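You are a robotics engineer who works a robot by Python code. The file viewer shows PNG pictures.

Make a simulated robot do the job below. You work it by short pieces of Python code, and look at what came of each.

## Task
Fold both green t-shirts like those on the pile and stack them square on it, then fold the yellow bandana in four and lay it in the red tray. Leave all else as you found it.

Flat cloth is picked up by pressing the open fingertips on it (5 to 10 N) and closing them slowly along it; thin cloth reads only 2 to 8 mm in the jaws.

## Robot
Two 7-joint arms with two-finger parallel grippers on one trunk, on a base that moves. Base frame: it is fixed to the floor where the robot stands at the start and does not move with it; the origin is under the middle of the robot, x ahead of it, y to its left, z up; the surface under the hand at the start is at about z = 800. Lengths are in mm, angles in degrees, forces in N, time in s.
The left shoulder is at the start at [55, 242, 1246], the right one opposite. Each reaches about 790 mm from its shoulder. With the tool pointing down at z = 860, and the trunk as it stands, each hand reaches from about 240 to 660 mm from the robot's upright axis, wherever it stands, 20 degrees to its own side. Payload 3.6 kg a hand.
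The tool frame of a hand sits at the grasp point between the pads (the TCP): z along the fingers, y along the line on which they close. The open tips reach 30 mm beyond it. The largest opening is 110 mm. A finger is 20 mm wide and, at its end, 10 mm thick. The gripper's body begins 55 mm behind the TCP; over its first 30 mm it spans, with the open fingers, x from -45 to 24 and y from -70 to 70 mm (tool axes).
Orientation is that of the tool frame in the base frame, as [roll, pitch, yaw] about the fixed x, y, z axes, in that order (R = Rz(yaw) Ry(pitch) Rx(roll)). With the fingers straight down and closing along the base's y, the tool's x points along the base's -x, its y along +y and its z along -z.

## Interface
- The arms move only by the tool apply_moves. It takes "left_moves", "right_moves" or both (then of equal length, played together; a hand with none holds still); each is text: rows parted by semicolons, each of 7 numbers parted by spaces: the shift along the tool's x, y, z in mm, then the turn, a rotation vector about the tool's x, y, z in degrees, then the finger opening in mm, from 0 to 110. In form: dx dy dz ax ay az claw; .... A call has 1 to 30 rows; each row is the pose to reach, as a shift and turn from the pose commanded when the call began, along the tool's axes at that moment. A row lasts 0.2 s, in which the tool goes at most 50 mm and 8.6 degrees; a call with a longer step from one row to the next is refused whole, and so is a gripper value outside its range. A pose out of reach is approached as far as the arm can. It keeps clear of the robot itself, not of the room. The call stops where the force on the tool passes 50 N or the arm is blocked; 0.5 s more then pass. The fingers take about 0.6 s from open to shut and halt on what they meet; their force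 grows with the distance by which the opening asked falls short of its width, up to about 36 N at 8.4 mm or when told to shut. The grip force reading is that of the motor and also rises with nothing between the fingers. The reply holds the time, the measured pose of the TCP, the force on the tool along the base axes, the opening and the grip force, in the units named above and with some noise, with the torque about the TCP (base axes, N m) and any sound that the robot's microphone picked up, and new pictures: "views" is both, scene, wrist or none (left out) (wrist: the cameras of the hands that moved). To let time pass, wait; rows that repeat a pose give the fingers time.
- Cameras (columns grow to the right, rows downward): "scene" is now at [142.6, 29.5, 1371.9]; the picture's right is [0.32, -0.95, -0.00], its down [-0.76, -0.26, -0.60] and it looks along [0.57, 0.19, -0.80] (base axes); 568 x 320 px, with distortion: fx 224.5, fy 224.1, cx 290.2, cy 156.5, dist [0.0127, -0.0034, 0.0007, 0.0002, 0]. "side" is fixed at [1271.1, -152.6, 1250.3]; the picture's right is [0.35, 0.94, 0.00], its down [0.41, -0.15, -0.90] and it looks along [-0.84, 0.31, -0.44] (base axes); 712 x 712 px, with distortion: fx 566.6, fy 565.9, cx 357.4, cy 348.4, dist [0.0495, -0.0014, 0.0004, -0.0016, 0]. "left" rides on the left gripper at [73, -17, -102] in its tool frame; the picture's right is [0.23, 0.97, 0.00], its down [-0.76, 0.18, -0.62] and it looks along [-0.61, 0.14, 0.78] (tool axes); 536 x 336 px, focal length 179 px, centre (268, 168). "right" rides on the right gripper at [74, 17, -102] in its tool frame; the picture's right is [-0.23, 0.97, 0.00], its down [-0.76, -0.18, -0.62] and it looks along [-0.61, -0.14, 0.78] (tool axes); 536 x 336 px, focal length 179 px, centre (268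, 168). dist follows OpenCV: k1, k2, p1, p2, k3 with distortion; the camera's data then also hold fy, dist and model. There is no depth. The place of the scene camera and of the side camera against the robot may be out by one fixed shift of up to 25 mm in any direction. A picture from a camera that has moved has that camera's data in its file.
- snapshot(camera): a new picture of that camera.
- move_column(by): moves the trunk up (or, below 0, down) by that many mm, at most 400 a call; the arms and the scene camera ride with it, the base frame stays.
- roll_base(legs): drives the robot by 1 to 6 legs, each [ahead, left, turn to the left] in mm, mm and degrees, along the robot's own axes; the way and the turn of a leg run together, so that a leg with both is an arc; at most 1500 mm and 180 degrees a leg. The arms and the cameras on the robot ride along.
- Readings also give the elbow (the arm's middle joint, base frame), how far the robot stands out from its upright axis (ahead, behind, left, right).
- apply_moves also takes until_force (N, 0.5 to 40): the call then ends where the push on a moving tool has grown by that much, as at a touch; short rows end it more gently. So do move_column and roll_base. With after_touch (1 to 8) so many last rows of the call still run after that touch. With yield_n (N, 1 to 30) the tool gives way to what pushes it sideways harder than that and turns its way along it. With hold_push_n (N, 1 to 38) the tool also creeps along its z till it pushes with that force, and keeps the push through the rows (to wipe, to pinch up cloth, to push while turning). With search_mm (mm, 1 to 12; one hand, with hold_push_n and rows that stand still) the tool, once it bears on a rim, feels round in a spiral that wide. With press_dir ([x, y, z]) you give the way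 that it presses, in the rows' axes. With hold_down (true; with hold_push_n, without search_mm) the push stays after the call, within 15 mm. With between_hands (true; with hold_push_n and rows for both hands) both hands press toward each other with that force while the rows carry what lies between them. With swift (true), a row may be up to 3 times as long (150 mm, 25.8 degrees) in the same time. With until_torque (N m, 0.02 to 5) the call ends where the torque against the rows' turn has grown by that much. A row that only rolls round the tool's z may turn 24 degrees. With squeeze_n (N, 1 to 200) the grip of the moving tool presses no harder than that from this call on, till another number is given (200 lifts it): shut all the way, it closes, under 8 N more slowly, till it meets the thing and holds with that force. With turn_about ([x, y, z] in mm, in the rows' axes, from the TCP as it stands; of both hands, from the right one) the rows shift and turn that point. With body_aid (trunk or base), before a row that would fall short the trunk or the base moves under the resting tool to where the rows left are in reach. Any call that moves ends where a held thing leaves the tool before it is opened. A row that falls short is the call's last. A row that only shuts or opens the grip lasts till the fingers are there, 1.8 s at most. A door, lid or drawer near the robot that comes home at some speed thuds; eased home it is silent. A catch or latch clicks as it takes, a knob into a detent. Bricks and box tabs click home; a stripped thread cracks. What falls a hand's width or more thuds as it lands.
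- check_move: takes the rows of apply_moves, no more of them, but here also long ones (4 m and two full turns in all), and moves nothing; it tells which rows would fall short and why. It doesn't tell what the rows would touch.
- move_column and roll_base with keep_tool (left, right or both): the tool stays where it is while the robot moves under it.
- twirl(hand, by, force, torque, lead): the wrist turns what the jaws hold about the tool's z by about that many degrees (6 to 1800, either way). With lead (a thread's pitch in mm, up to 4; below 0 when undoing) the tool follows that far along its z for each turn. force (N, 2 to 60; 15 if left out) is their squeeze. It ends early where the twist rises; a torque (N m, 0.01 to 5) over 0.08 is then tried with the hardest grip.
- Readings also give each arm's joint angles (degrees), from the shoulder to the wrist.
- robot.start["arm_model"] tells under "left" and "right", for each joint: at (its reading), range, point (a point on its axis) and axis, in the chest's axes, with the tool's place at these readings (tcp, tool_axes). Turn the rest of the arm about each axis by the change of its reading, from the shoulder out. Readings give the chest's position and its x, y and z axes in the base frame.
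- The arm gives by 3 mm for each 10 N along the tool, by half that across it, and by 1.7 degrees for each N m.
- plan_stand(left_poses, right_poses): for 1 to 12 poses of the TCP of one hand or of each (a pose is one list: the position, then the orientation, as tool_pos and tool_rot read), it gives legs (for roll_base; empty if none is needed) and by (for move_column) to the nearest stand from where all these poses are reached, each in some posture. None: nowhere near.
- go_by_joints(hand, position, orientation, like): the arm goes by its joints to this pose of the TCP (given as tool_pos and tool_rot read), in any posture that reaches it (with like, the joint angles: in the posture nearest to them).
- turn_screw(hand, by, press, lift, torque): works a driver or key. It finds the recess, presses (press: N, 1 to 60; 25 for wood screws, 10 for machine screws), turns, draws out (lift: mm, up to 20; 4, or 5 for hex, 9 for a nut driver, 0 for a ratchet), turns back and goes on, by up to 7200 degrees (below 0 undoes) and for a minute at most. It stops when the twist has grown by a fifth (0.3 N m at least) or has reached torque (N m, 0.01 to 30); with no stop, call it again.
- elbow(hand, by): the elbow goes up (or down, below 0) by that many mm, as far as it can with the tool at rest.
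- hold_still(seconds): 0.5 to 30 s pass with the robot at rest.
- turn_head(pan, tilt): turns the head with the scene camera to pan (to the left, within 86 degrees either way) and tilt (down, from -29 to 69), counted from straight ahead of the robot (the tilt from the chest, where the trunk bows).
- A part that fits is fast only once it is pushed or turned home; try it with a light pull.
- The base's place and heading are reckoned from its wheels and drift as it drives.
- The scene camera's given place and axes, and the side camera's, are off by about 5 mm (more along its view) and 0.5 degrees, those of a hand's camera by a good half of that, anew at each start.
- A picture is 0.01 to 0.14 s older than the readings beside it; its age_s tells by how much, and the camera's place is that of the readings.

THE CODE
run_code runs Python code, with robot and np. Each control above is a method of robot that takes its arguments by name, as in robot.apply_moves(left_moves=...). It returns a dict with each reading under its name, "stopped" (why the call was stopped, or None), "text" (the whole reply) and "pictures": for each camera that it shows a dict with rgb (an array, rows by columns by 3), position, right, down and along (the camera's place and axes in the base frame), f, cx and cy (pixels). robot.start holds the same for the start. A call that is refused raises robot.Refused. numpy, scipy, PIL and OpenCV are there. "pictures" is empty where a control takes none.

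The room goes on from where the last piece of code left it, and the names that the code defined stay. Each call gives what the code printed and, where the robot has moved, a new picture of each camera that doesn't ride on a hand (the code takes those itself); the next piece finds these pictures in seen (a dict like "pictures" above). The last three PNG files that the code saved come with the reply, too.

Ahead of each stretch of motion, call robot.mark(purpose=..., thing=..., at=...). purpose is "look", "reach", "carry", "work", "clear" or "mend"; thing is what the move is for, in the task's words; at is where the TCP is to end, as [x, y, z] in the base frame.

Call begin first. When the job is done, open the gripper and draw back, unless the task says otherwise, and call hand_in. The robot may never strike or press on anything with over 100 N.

Request:
begin()

```text
The code runs in /workdir/runs/start0.
time_s: 0.0
left_tool_pos: [404.9, 377.7, 1002.7]
left_tool_rot: [-179.9, 0.5, -179.9]
left_force: [0.0, 0.0, 0.0]
left_moment: [0.0, 0.0, 0.0]
left_width: 109.9
left_grip_force: 0.1
left_joint angles: [55.7, -23.3, 53.3, 113.9, 14.1, -163.6, 3.3]
left_elbow: [293.0, 140.0, 1070.0]
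right_tool_pos: [410.1, -7.5, 1071.9]
right_tool_rot: [179.7, -0.2, 179.8]
right_force: [0.0, 0.0, 0.0]
right_moment: [0.0, 0.0, 0.0]
right_width: 109.9
right_grip_force: 0.2
right_joint angles: [111.2, 13.4, -104.6, 101.6, 130.2, -91.1, 111.9]
right_elbow: [355.9, -287.0, 1323.0]
trunk travel left (down, up): [-362.0, 402.0]
robot x, y, heading: [2.2, -0.2, -0.1]
stands out: [470.0, 270.0, 450.0, 340.0]
chest position: [36.0, -0.0, 1248.2]
chest axes: [[0.9951, 0.0, -0.0984], [0.0, 1.0, -0.0001], [0.0984, 0.0001, 0.9951]]
head pan, tilt: [18.8, 53.0]
at 0 s; pictures: scene, side
```

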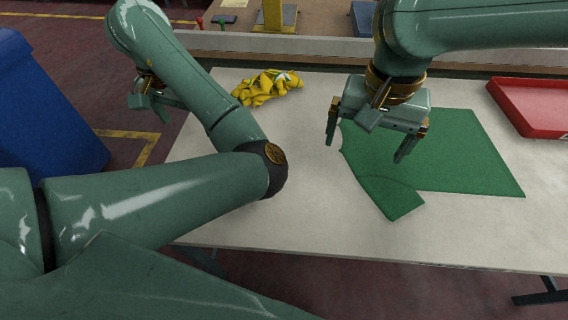

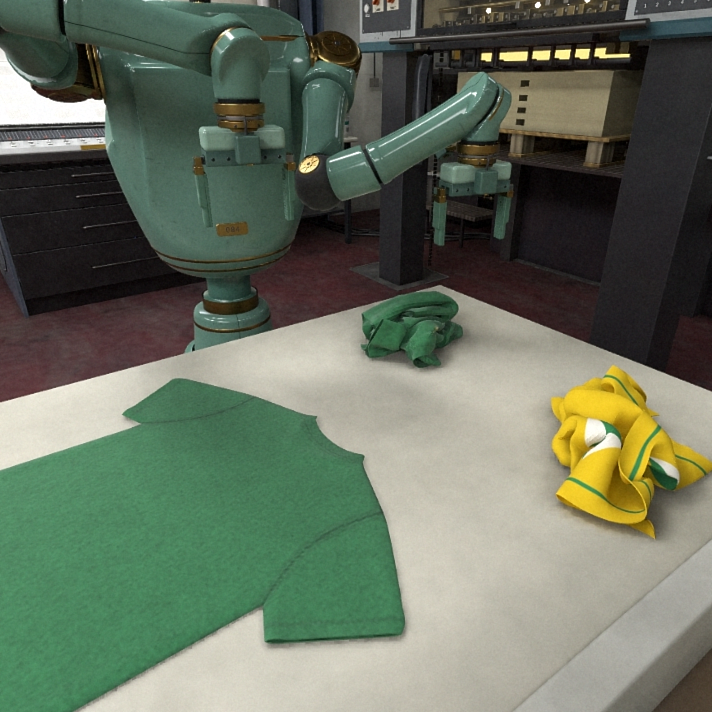

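```python
from PIL import Image
import cv2, json
print(robot.start.keys())
print(robot.start['arm_model'])
for k,v in robot.start['pictures'].items():
    print(k,{a:b for a,b in v.items() if a!='rgb'})
def save(p,name,s=2):
    im=Image.fromarray(p['rgb'] if isinstance(p,dict) else p)
    im=im.resize((int(im.width*s),int(im.height*s)),Image.LANCZOS); im.save(name)
S0=robot.start['pictures']
robot.mark(purpose='look',thing='pile and red tray',at=[410,-7,1072])
r=robot.turn_head(pan=-35,tilt=48)
print(r['text'])
P1=r['pictures']['scene']
save(P1,'a.png',2.5)
r=robot.snapshot(camera='left'); PL=r['pictures']['left']; save(PL,'l.png')
r=robot.snapshot(camera='right'); PR=r['pictures']['right']; save(PR,'r.png')
```

```text
dict_keys(['stopped', 'text', 'time_s', 'left_tool_pos', 'left_tool_rot', 'left_force', 'left_moment', 'left_width', 'left_grip_force', 'left_joint angles', 'left_elbow', 'right_tool_pos', 'right_tool_rot', 'right_force', 'right_moment', 'right_width', 'right_grip_force', 'right_joint angles', 'right_elbow', 'trunk travel left (down, up)', 'robot x, y, heading', 'stands out', 'chest position', 'chest axes', 'head pan, tilt', 'pictures', 'arm_model'])
{'left': {'at': [55.75, -23.33, 53.35, 113.86, 14.11, -163.59, 3.33], 'range': [[-66.0, 170.0], [-23.0, 147.0], [-147.0, 147.0], [2.0, 144.0], [-164.0, 164.0], [-164.0, 164.0], [-172.0, 172.0]], 'point': [[19.3, 173.6, 0.2], [19.3, 241.6, 0.2], [90.4, 204.6, -48.1], [273.7, 139.6, -151.7], [323.1, 214.5, -116.0], [370.2, 377.8, -18.7], [376.1, 377.8, -73.3]], 'axis': [[0.0, -1.0, -0.0001], [0.5624, 0.0, 0.8269], [-0.7593, 0.396, 0.5164], [0.2557, -0.5482, 0.7963], [-0.2403, -0.8339, -0.4969], [-0.1032, -0.8639, 0.493], [-0.1081, 0.0013, 0.9941]], 'slides': [False, False, False, False, False, False, False],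 'tcp': [390.7, 377.6, -207.5], 'tool_axes': [[-0.9941, -0.0012, -0.1081], [-0.001, 1.0, -0.0014], [0.1081, -0.0013, -0.9941]]}, 'right': {'at': [111.18, 13.4, -104.57, 101.58, 130.2, -91.05, 111.89], 'range': [[-66.0, 170.0], [-23.0, 147.0], [-147.0, 147.0], [2.0, 144.0], [-164.0, 164.0], [-164.0, 164.0], [-172.0, 172.0]], 'point': [[19.3, -173.7, 0.2], [19.3, -241.8, 0.2], [104.2, -263.5, 33.1], [311.0, -286.6, 105.5], [349.0, -198.5, 94.3], [371.0, -8.7, 51.1], [376.3, -8.4, -3.7]], 'axis': [[0.0, -1.0, -0.0001], [0.3617, 0.0001, -0.9323], [0.9069, -0.2318, 0.3519], [-0.2957, 0.2447, 0.9234], [0.1121, 0.9688, -0.2209], [0.8488, 0.3226, -0.4189], [0.0957, 0.006, -0.9954]], 'slides': [False, False, False, False, False, False, False], 'tcp': [389.2, -7.6, -138.1], 'tool_axes': [[-0.9954, 0.0041, -0.0957], [0.0035, 1.0, 0.0064], [0.0957, 0.006, -0.9954]]}}
scene {'position': array([ 142.6,   29.5, 1371.9]), 'right': array([ 3.231e-01, -9.464e-01, -1.000e-04]), 'down': array([-0.7564, -0.2582, -0.601 ]), 'along': array([ 0.5687,  0.1943, -0.7993]), 'f': 224.5, 'cx': 290.2, 'cy': 156.5, 'fy': 224.1, 'dist': array([ 0.0127, -0.0034,  0.0007,  0.0002,  0.    ]), 'model': 'radial', 'age_s': 0.041}
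right {'position': array([ 337.4,    8.5, 1174.9]), 'right': array([0.2315, 0.9728, 0.006 ]), 'down': array([ 0.7621, -0.1851,  0.6205]), 'along': array([ 0.6047, -0.1391, -0.7842]), 'f': 178.8, 'cx': 268.0, 'cy': 168.0, 'age_s': 0.015}
left {'position': array([ 330.5,  360.3, 1104.6]), 'right': array([-0.2281,  0.9736, -0.0029]), 'down': array([0.755 , 0.1788, 0.631 ]), 'along': array([ 0.6149,  0.1417, -0.7758]), 'f': 178.8, 'cx': 268.0, 'cy': 168.0, 'age_s': 0.031}
side {'position': array([1271.1, -152.6, 1250.3]), 'right': array([0.3468, 0.9379, 0.    ]), 'down': array([ 0.4086, -0.1511, -0.9001]), 'along': array([-0.8442,  0.3122, -0.4357]), 'f': 566.6, 'cx': 357.4, 'cy': 348.4, 'fy': 565.9, 'dist': array([ 0.0495, -0.0014,  0.0004, -0.0016,  0.    ]), 'model': 'radial', 'age_s': 0.072}
time_s: 1.6
left_tool_pos: [404.9, 377.7, 1002.7]
left_tool_rot: [-179.9, 0.5, -179.9]
left_force: [0.1, 0.0, 0.1]
left_moment: [0.01, 0.01, 0.0]
left_width: 109.9
left_grip_force: 0.0
left_joint angles: [55.7, -23.3, 53.3, 113.9, 14.1, -163.6, 3.3]
left_elbow: [293.0, 140.0, 1070.0]
right_tool_pos: [410.1, -7.5, 1071.9]
right_tool_rot: [179.7, -0.2, 179.8]
right_force: [0.0, 0.1, 0.0]
right_moment: [-0.01, 0.01, 0.0]
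right_width: 109.9
right_grip_force: 0.1
right_joint angles: [111.2, 13.4, -104.6, 101.6, 130.2, -91.1, 111.9]
right_elbow: [355.9, -287.0, 1323.0]
trunk travel left (down, up): [-362.0, 402.0]
robot x, y, heading: [2.2, -0.2, -0.1]
stands out: [470.0, 270.0, 450.0, 340.0]
chest position: [36.0, -0.0, 1248.2]
chest axes: [[0.9951, 0.0, -0.0984], [0.0, 1.0, 0.0], [0.0984, 0.0, 0.9951]]
head pan, tilt: [-34.9, 48.1]
at 2 s; pictures: scene, side, a.png, l.png, r.png
```

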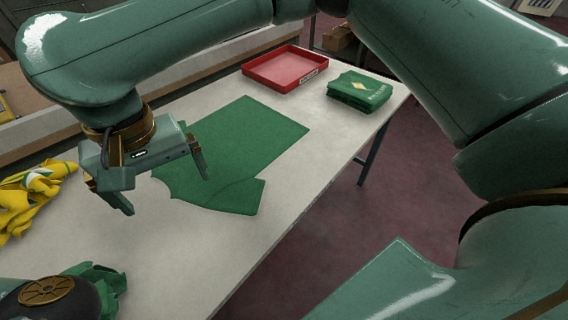

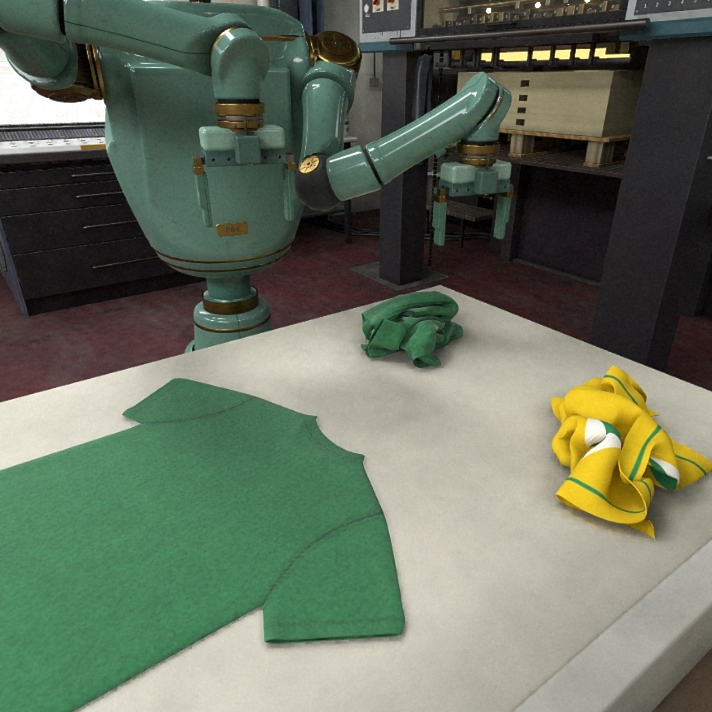

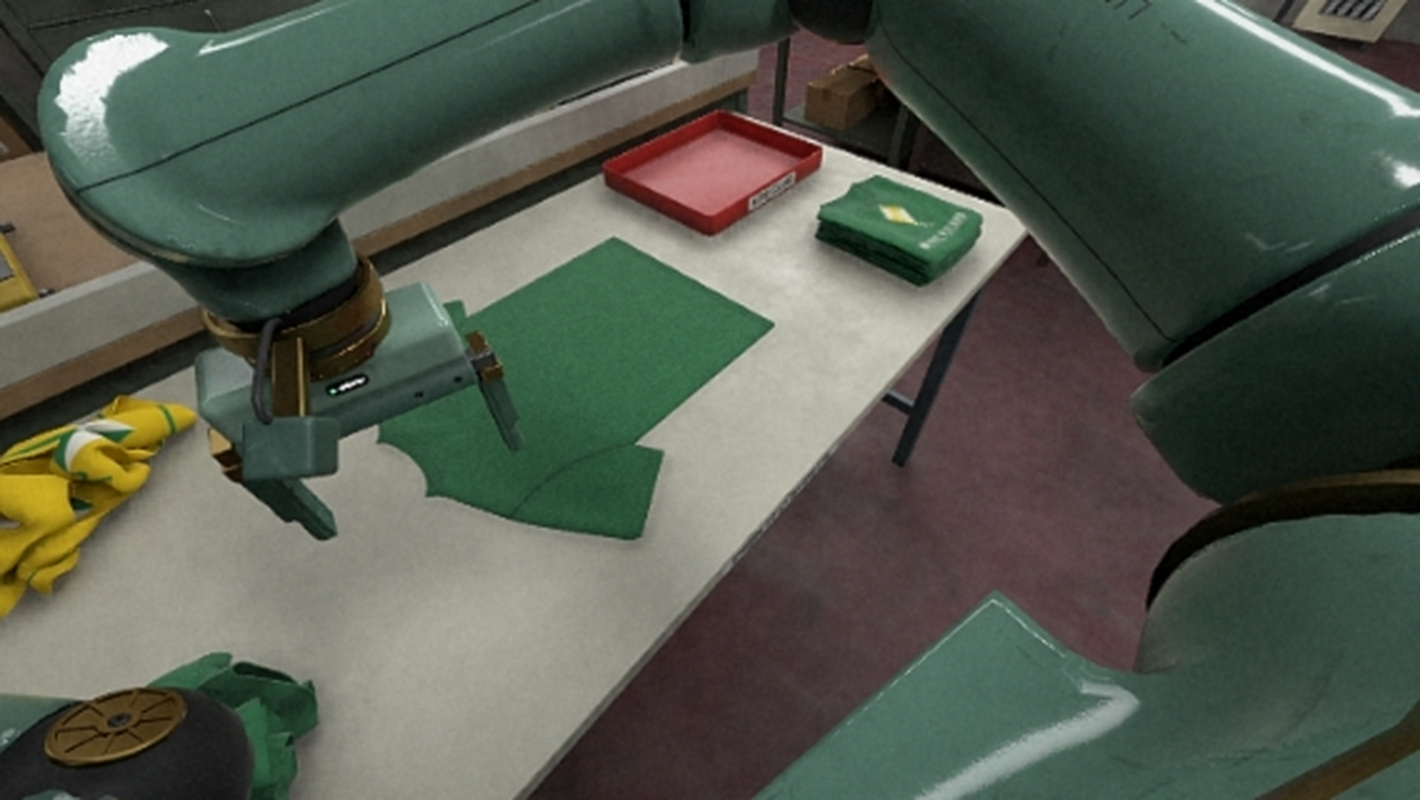

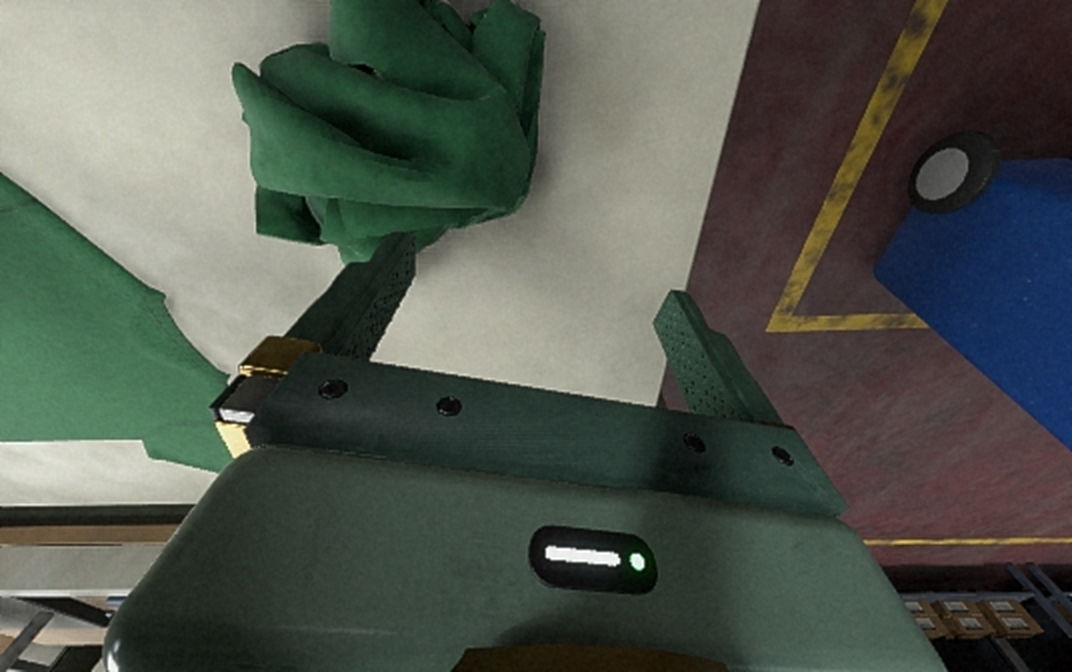

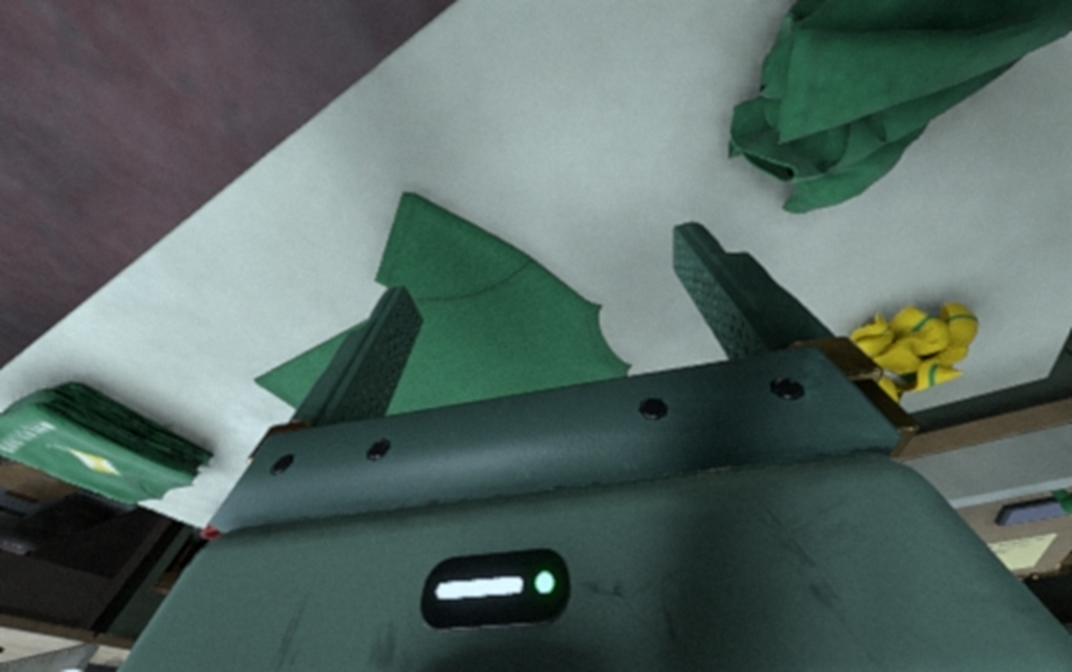

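```python
from scipy.spatial.transform import Rotation as Rot
from PIL import ImageDraw
def proj(p,X):
    X=np.atleast_2d(np.array(X,float))-p['position']
    x=X@p['right'];y=X@p['down'];z=X@p['along']
    zz=np.where(z>1,z,1)
    x=x/zz;y=y/zz
    if 'dist' in p and p['dist'] is not None:
        k1,k2,p1,p2,k3=p['dist']; r2=x*x+y*y
        rad=1+k1*r2+k2*r2*r2+k3*r2**3
        x,y=x*rad+2*p1*x*y+p2*(r2+2*x*x), y*rad+p1*(r2+2*y*y)+2*p2*x*y
        bad=r2>4
    else: bad=np.zeros(len(x),bool)
    u=np.stack([p['f']*x+p['cx'],p.get('fy',p['f'])*y+p['cy']],1)
    u[(z<=1)|bad]=-1e4
    return u
def ray(p,uv):
    K=np.array([[p['f'],0,p['cx']],[0,p.get('fy',p['f']),p['cy']],[0,0,1]])
    d=np.array(p['dist'],float) if 'dist' in p and p['dist'] is not None else np.zeros(5)
    n=cv2.undistortPoints(np.array(uv,float).reshape(-1,1,2),K,d).reshape(-1,2)
    v=n[:,:1]*p['right']+n[:,1:]*p['down']+p['along']
    return v/np.linalg.norm(v,axis=1,keepdims=True)
def unp(p,uv,z=800):
    v=ray(p,uv); t=(z-p['position'][2])/v[:,2]
    return (p['position']+v*t[:,None]).round(1)
def tri(*pu):
    A=np.zeros((3,3));b=np.zeros(3)
    for p,uv in pu:
        v=ray(p,uv)[0];M=np.eye(3)-np.outer(v,v);A+=M;b+=M@p['position']
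    X=np.linalg.solve(A,b)
    res=[np.linalg.norm(np.cross(X-p['position'],ray(p,uv)[0])) for p,uv in pu]
    return X.round(1),np.round(res,1)
def ortho(p,xr=(150,1000),yr=(-1100,600),z=800,s=1.0,grid=100,name=None,pts=None):
    xs=np.arange(xr[1],xr[0],-1/s);ys=np.arange(yr[1],yr[0],-1/s)
    XX,YY=np.meshgrid(xs,ys,indexing='ij')
    u=proj(p,np.stack([XX.ravel(),YY.ravel(),np.full(XX.size,z)],1)).reshape(XX.shape+(2,)).astype(np.float32)
    im=cv2.remap(p['rgb'],u[...,0],u[...,1],cv2.INTER_CUBIC)
    I=Image.fromarray(im);D=ImageDraw.Draw(I,'RGBA')
    if grid:
        for x in range(int(np.ceil(xr[0]/grid))*grid,int(xr[1]),grid):
            D.line([(0,(xr[1]-x)*s),(I.width,(xr[1]-x)*s)],fill=(255,255,255,70));D.text((2,(xr[1]-x)*s),str(x),fill=(255,0,255,255))
        for y in range(int(np.ceil(yr[0]/grid))*grid,int(yr[1]),grid):
            D.line([((yr[1]-y)*s,0),((yr[1]-y)*s,I.height)],fill=(255,255,255,70));D.text(((yr[1]-y)*s+2,2),str(y),fill=(255,0,255,255))
    if pts is not None:
        for q in pts:
            a,b=(yr[1]-q[1])*s,(xr[1]-q[0])*s
            D.ellipse([a-3,b-3,a+3,b+3],outline=(255,0,0,255))
    if name: I.save(name)
    return I
def crop(p,box,name,s=6,grid=10):
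    x0,y0,x1,y1=box
    I=Image.fromarray(p['rgb'][y0:y1,x0:x1]).resize((int((x1-x0)*s),int((y1-y0)*s)),Image.BICUBIC)
    D=ImageDraw.Draw(I,'RGBA')
    if grid:
        for x in range(-(-x0//grid)*grid,x1,grid):
            a=(x-x0+.5)*s;D.line([(a,0),(a,8)],fill=(255,0,255,255));D.text((a+2,8),str(x),fill=(255,0,255,255))
        for y in range(-(-y0//grid)*grid,y1,grid):
            a=(y-y0+.5)*s;D.line([(0,a),(8,a)],fill=(255,0,255,255));D.text((10,a-4),str(y),fill=(255,0,255,255))
    I.save(name)
ortho(P1,name='a.png',s=0.9,xr=(150,1050))
ortho(S0['side'],name='b.png',s=1.2,yr=(-450,600),xr=(150,1050))
crop(P1,(230,30,420,140),'c.png',s=8)
```

```text
at 2 s; pictures: a.png, b.png, c.png
```

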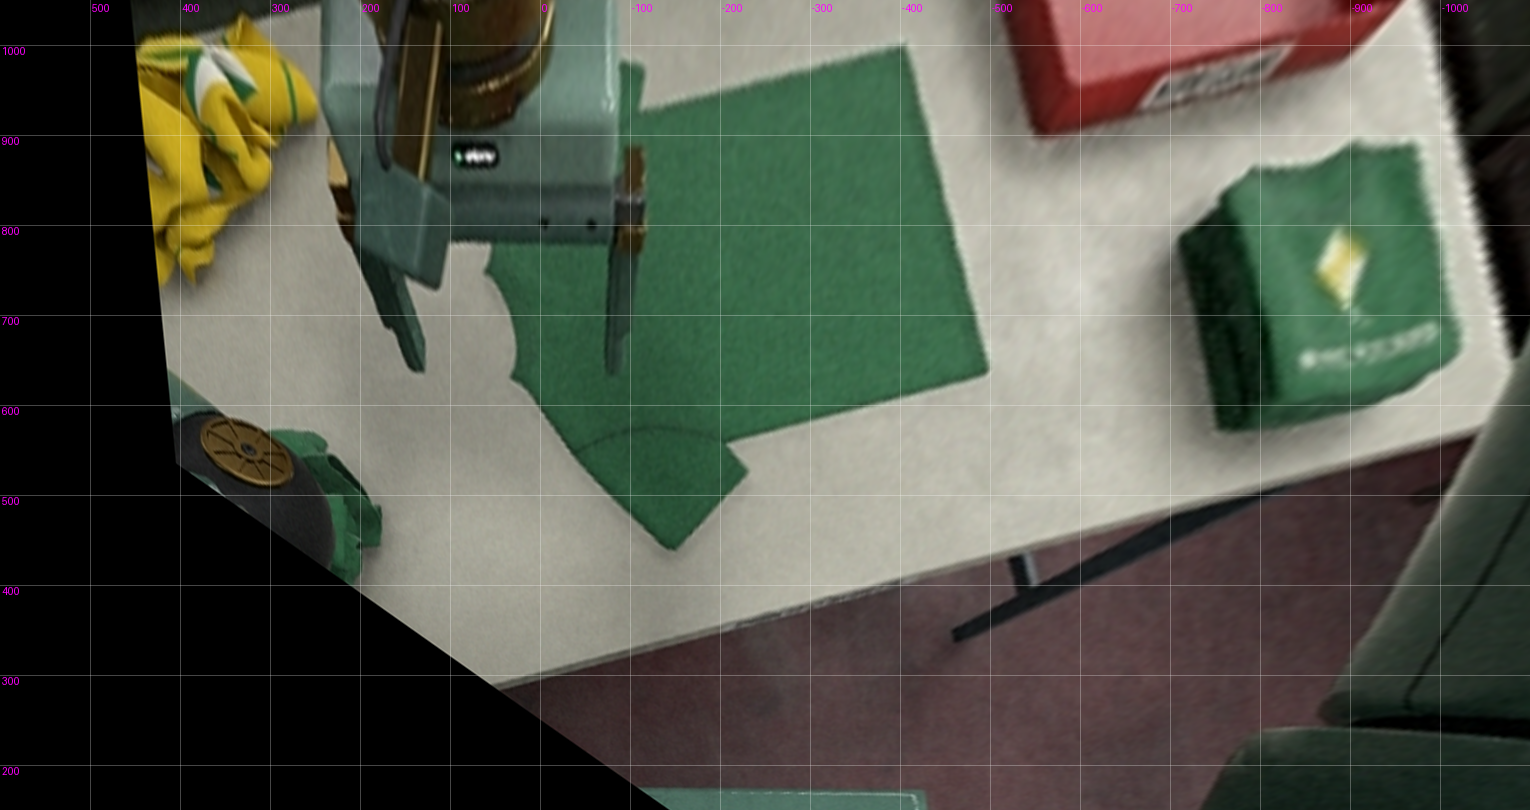

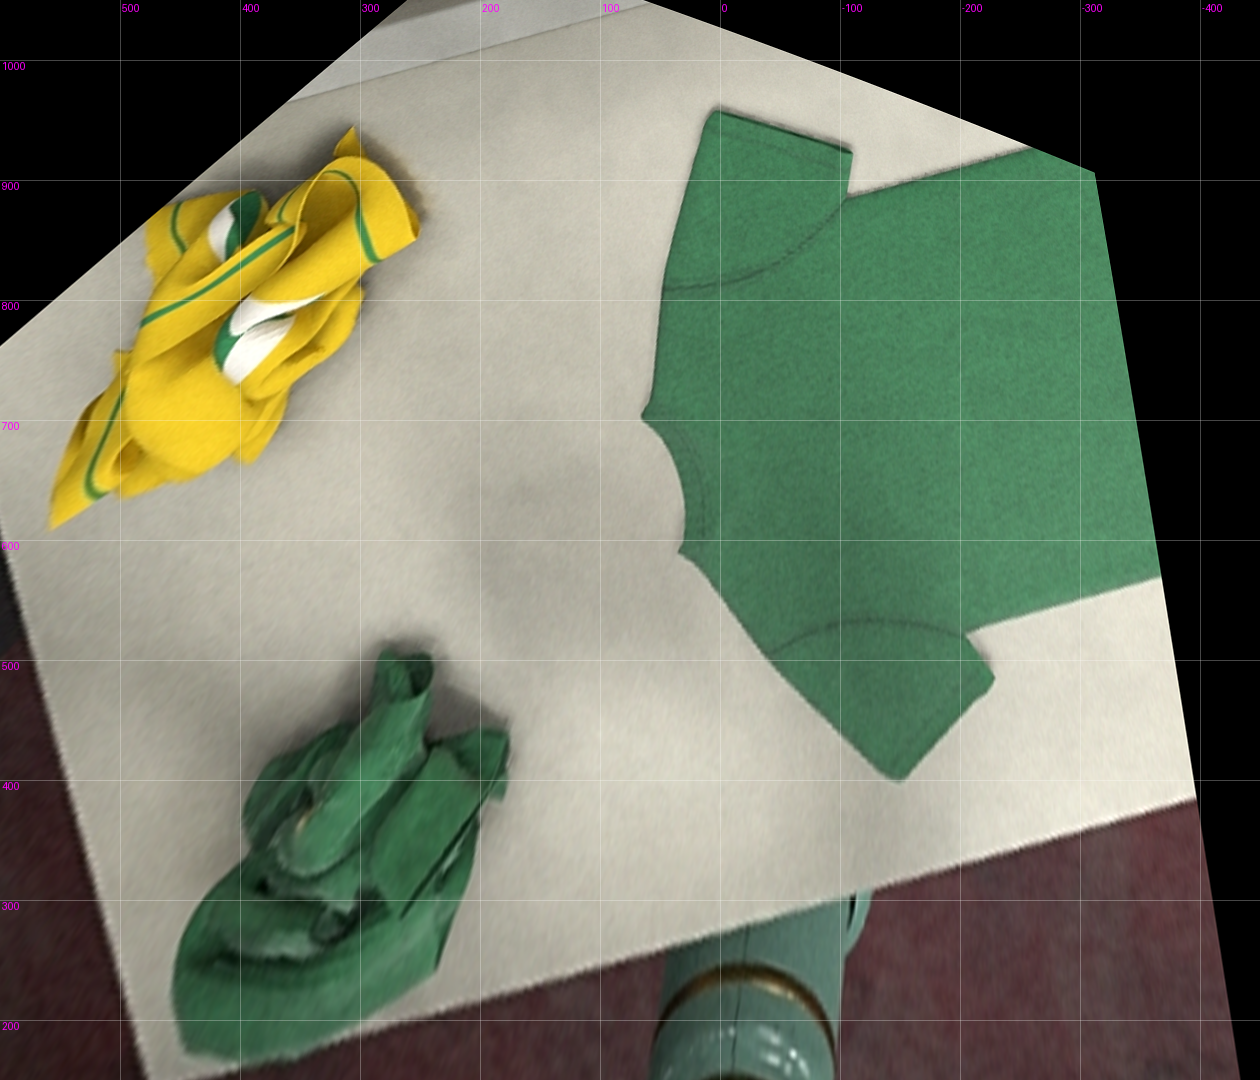

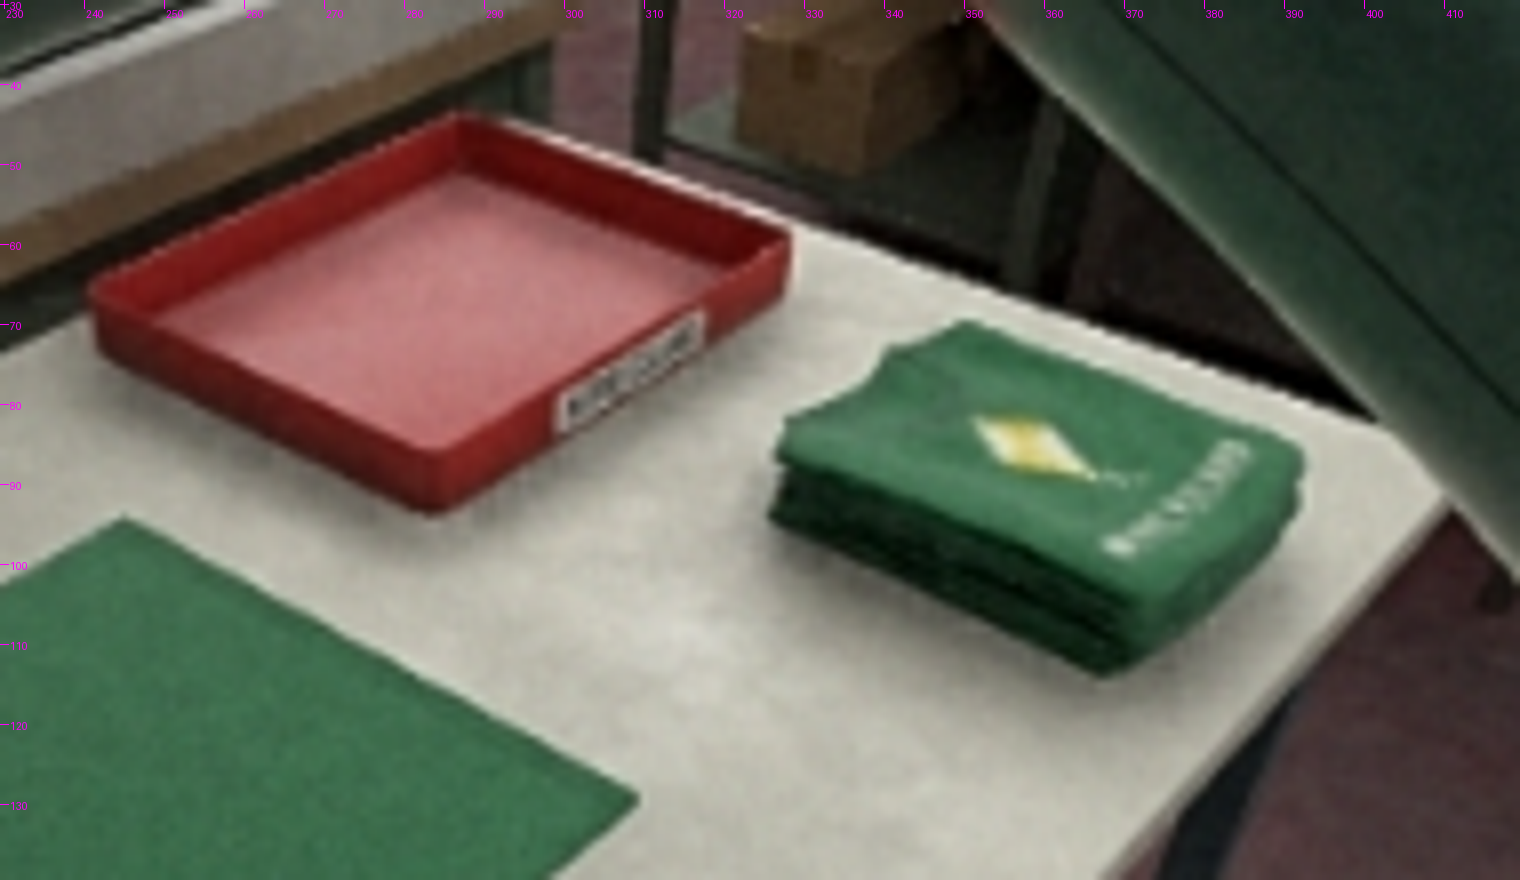

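```python
def RM(rot): return Rot.from_euler('xyz',rot,degrees=True).as_matrix()
def tips(r,h):
    R=RM(r[h+'_tool_rot']);p=np.array(r[h+'_tool_pos']);w=r[h+'_width']/2
    out=[]
    for s in(-1,1):
        for x in(-10,10):
            for y in (w,w+10):
                out.append(p+R@np.array([x,s*y,30]))
    return np.array(out)
def overlay(p,X,box,name,s=6,grid=10):
    crop(p,box,name,s,grid)
    I=Image.open(name);D=ImageDraw.Draw(I)
    for u in proj(p,X):
        a,b=(u[0]-box[0]+.5)*s,(u[1]-box[1]+.5)*s
        D.ellipse([a-2,b-2,a+2,b+2],fill=(255,0,0))
    I.save(name)
T=np.vstack([tips(robot.start,'left'),tips(robot.start,'right')])
overlay(S0['side'],T,(180,130,530,270),'a.png',4.4)
overlay(S0['scene'],T,(300,70,450,190),'b.png',8)
overlay(P1,T,(70,120,230,230),'c.png',8)
```

```text
at 2 s; pictures: a.png, b.png, c.png
```

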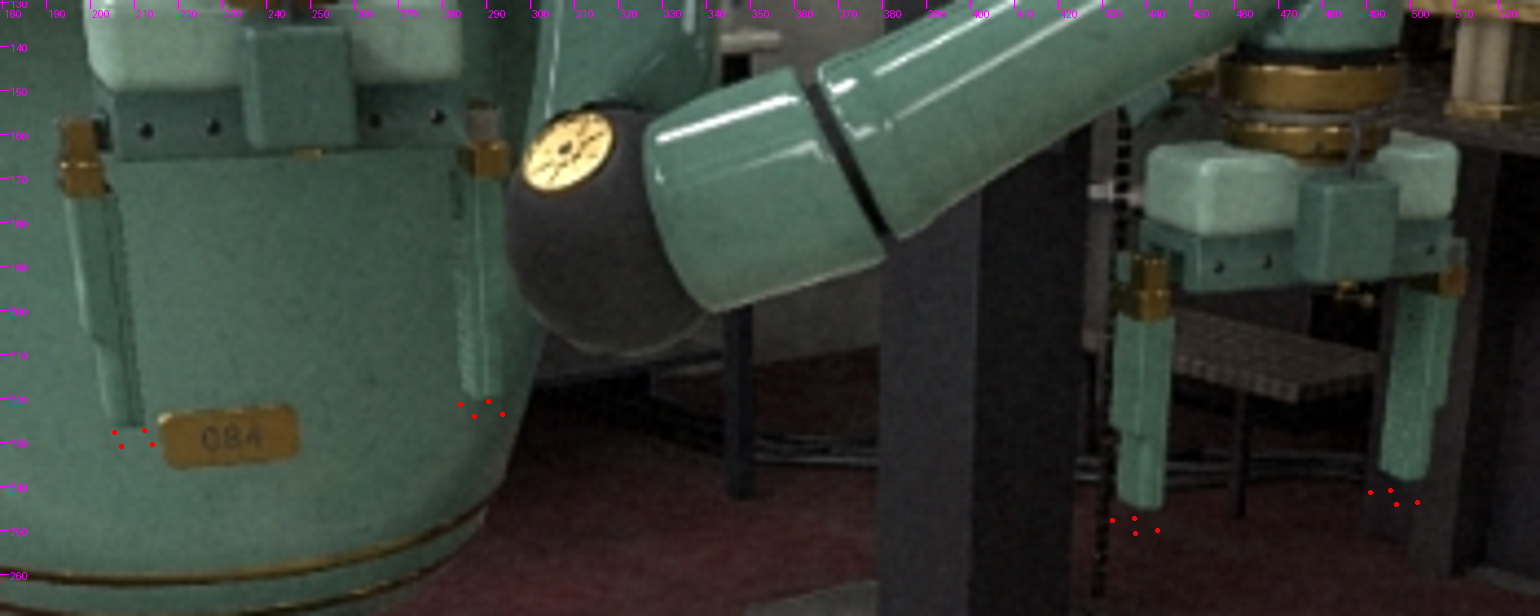

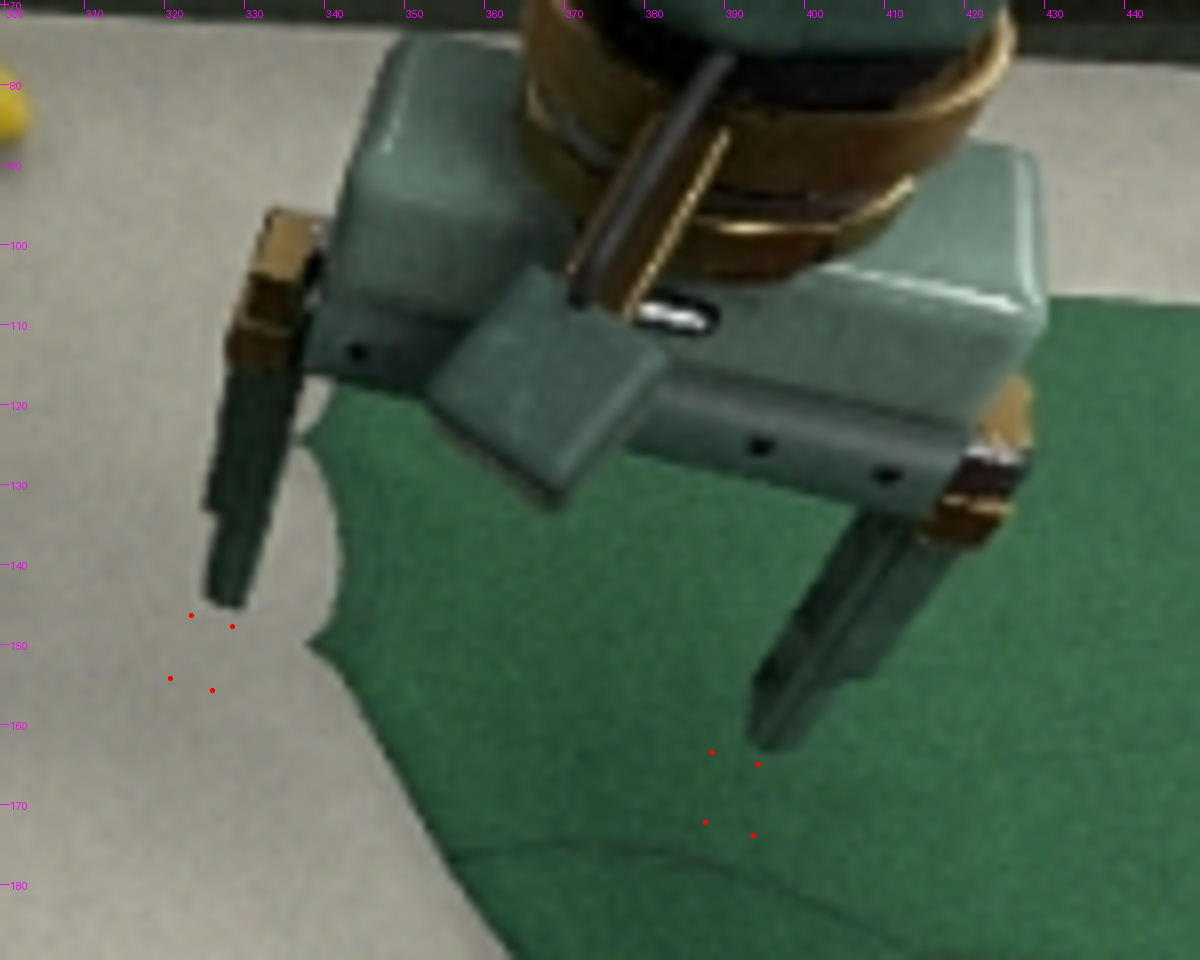

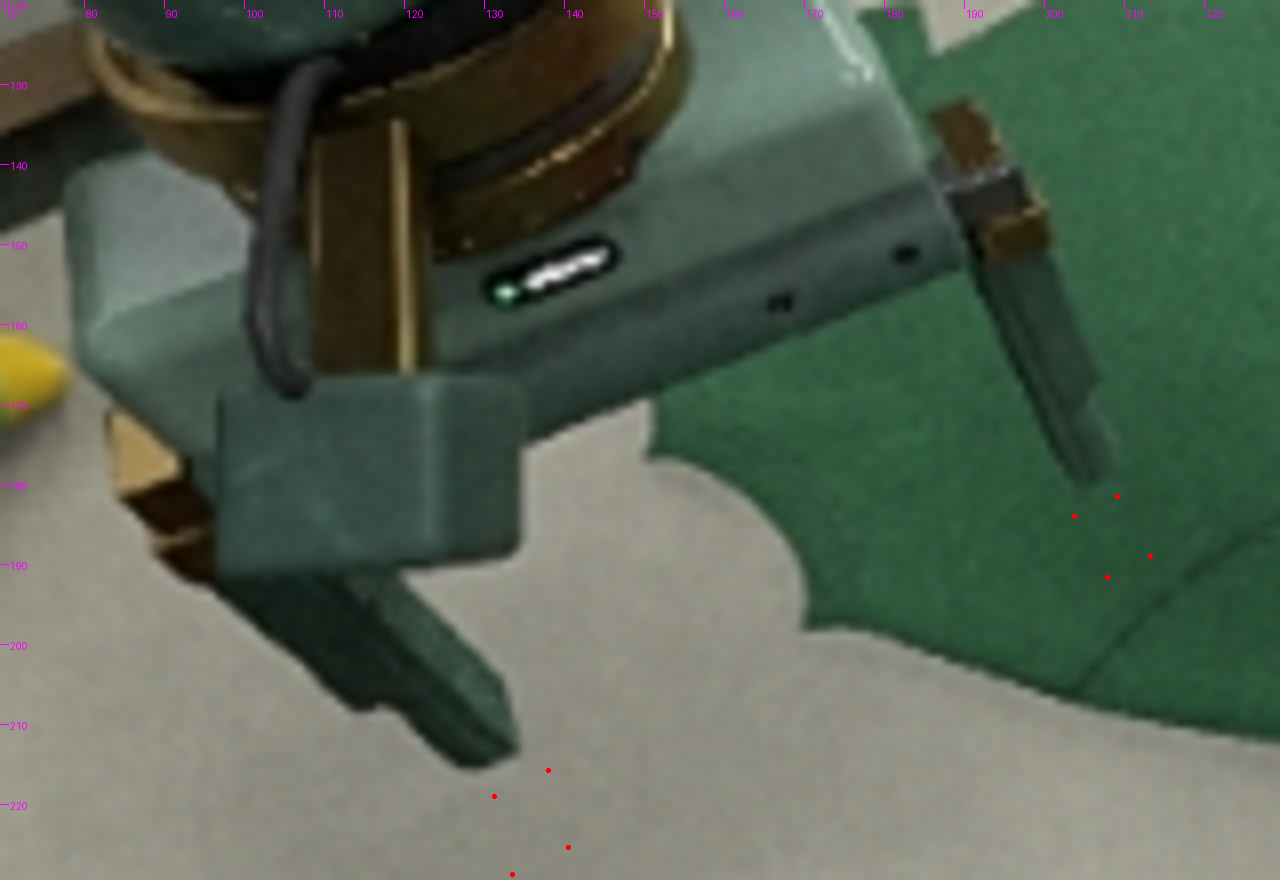

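```python
crop(S0['scene'],(325,90,545,235),'a.png',6)
crop(P1,(140,85,320,225),'b.png',7)
crop(PR,(115,85,325,210),'c.png',6)
```

```text
at 2 s; pictures: a.png, b.png, c.png
```

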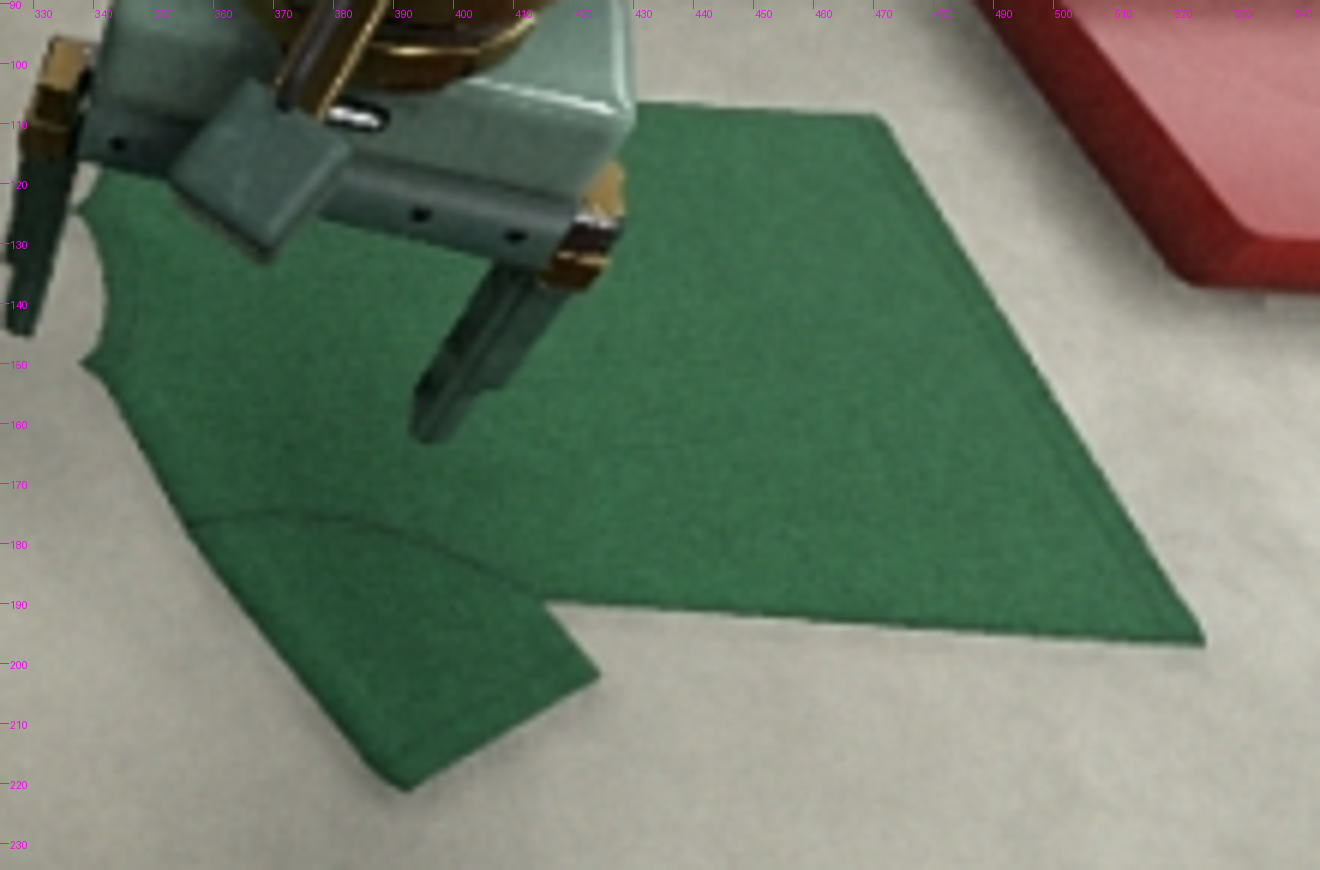

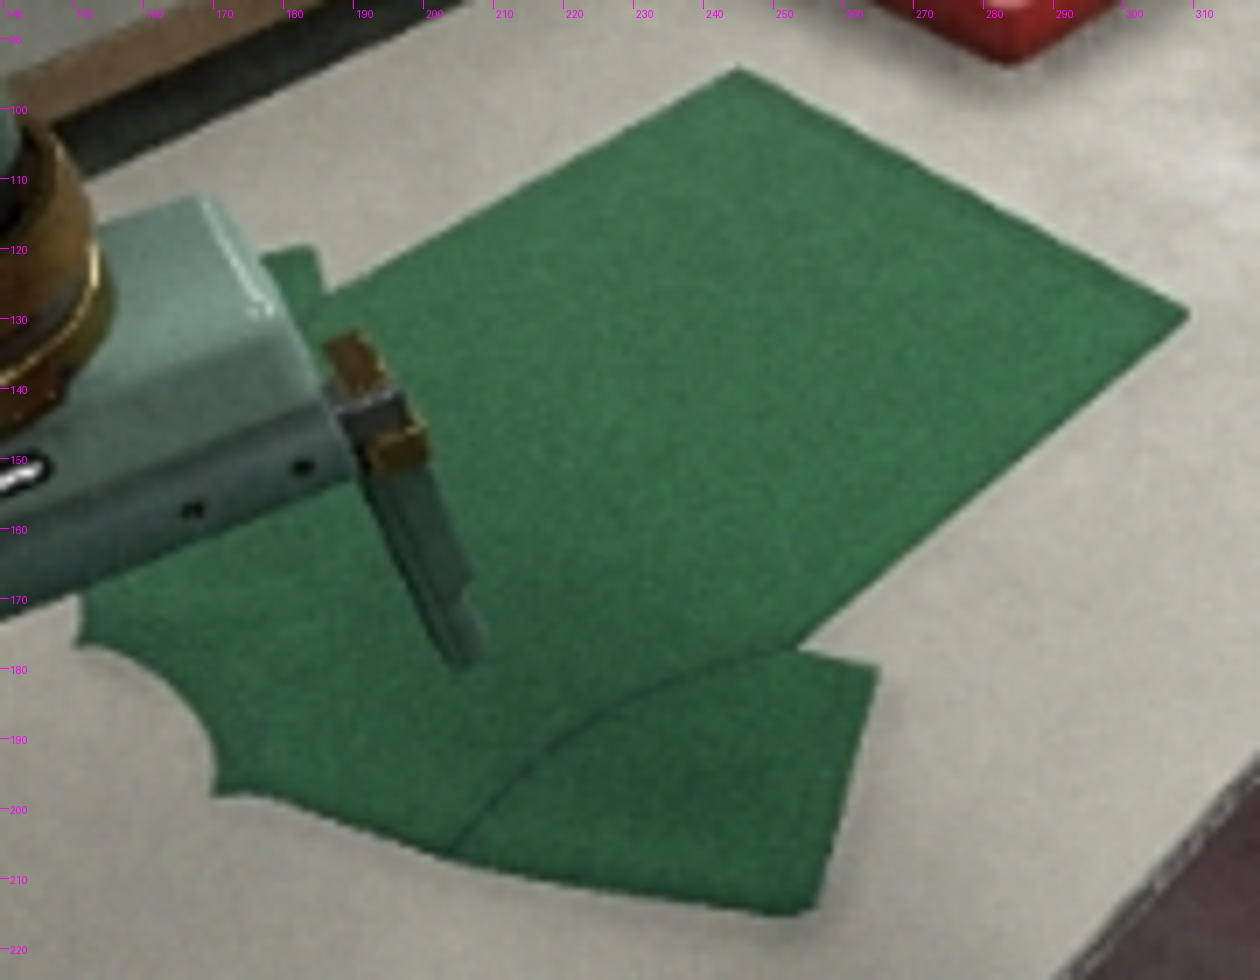

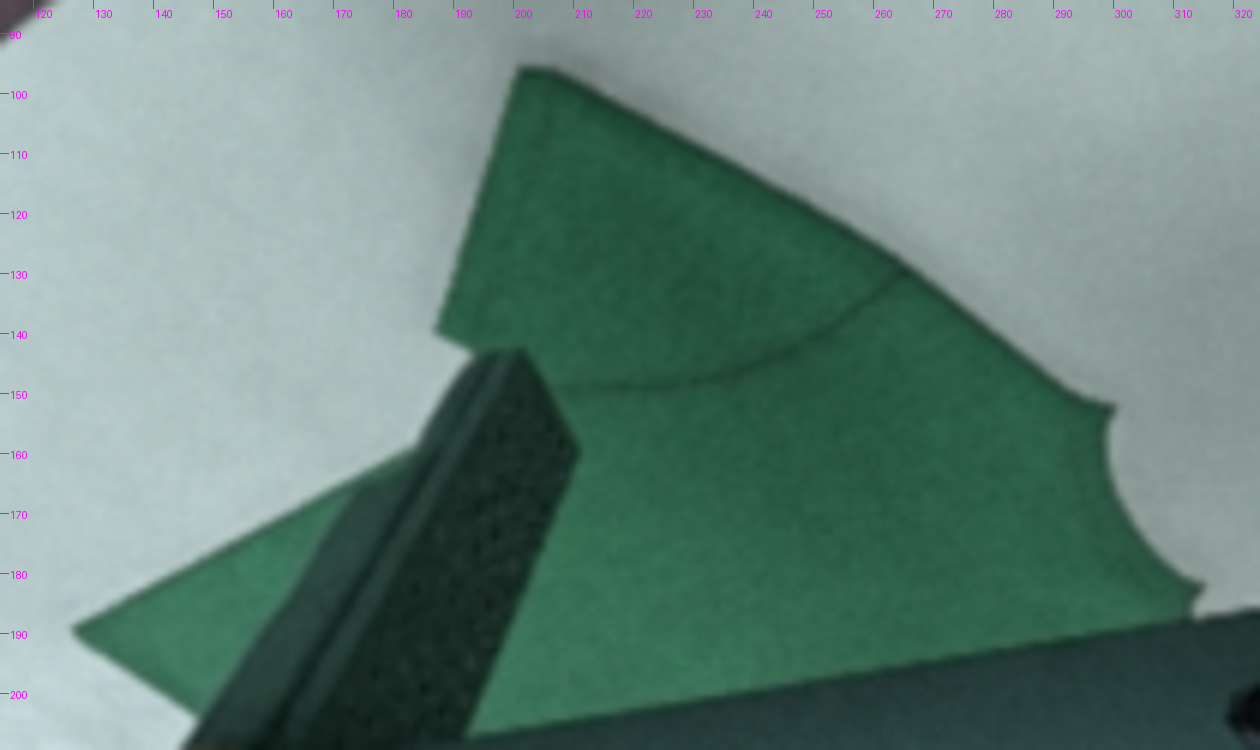

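```python
crop(S0['side'],(110,365,420,655),'a.png',4)
crop(PL,(0,70,160,250),'b.png',5)
```

```text
at 2 s; pictures: a.png, b.png
```

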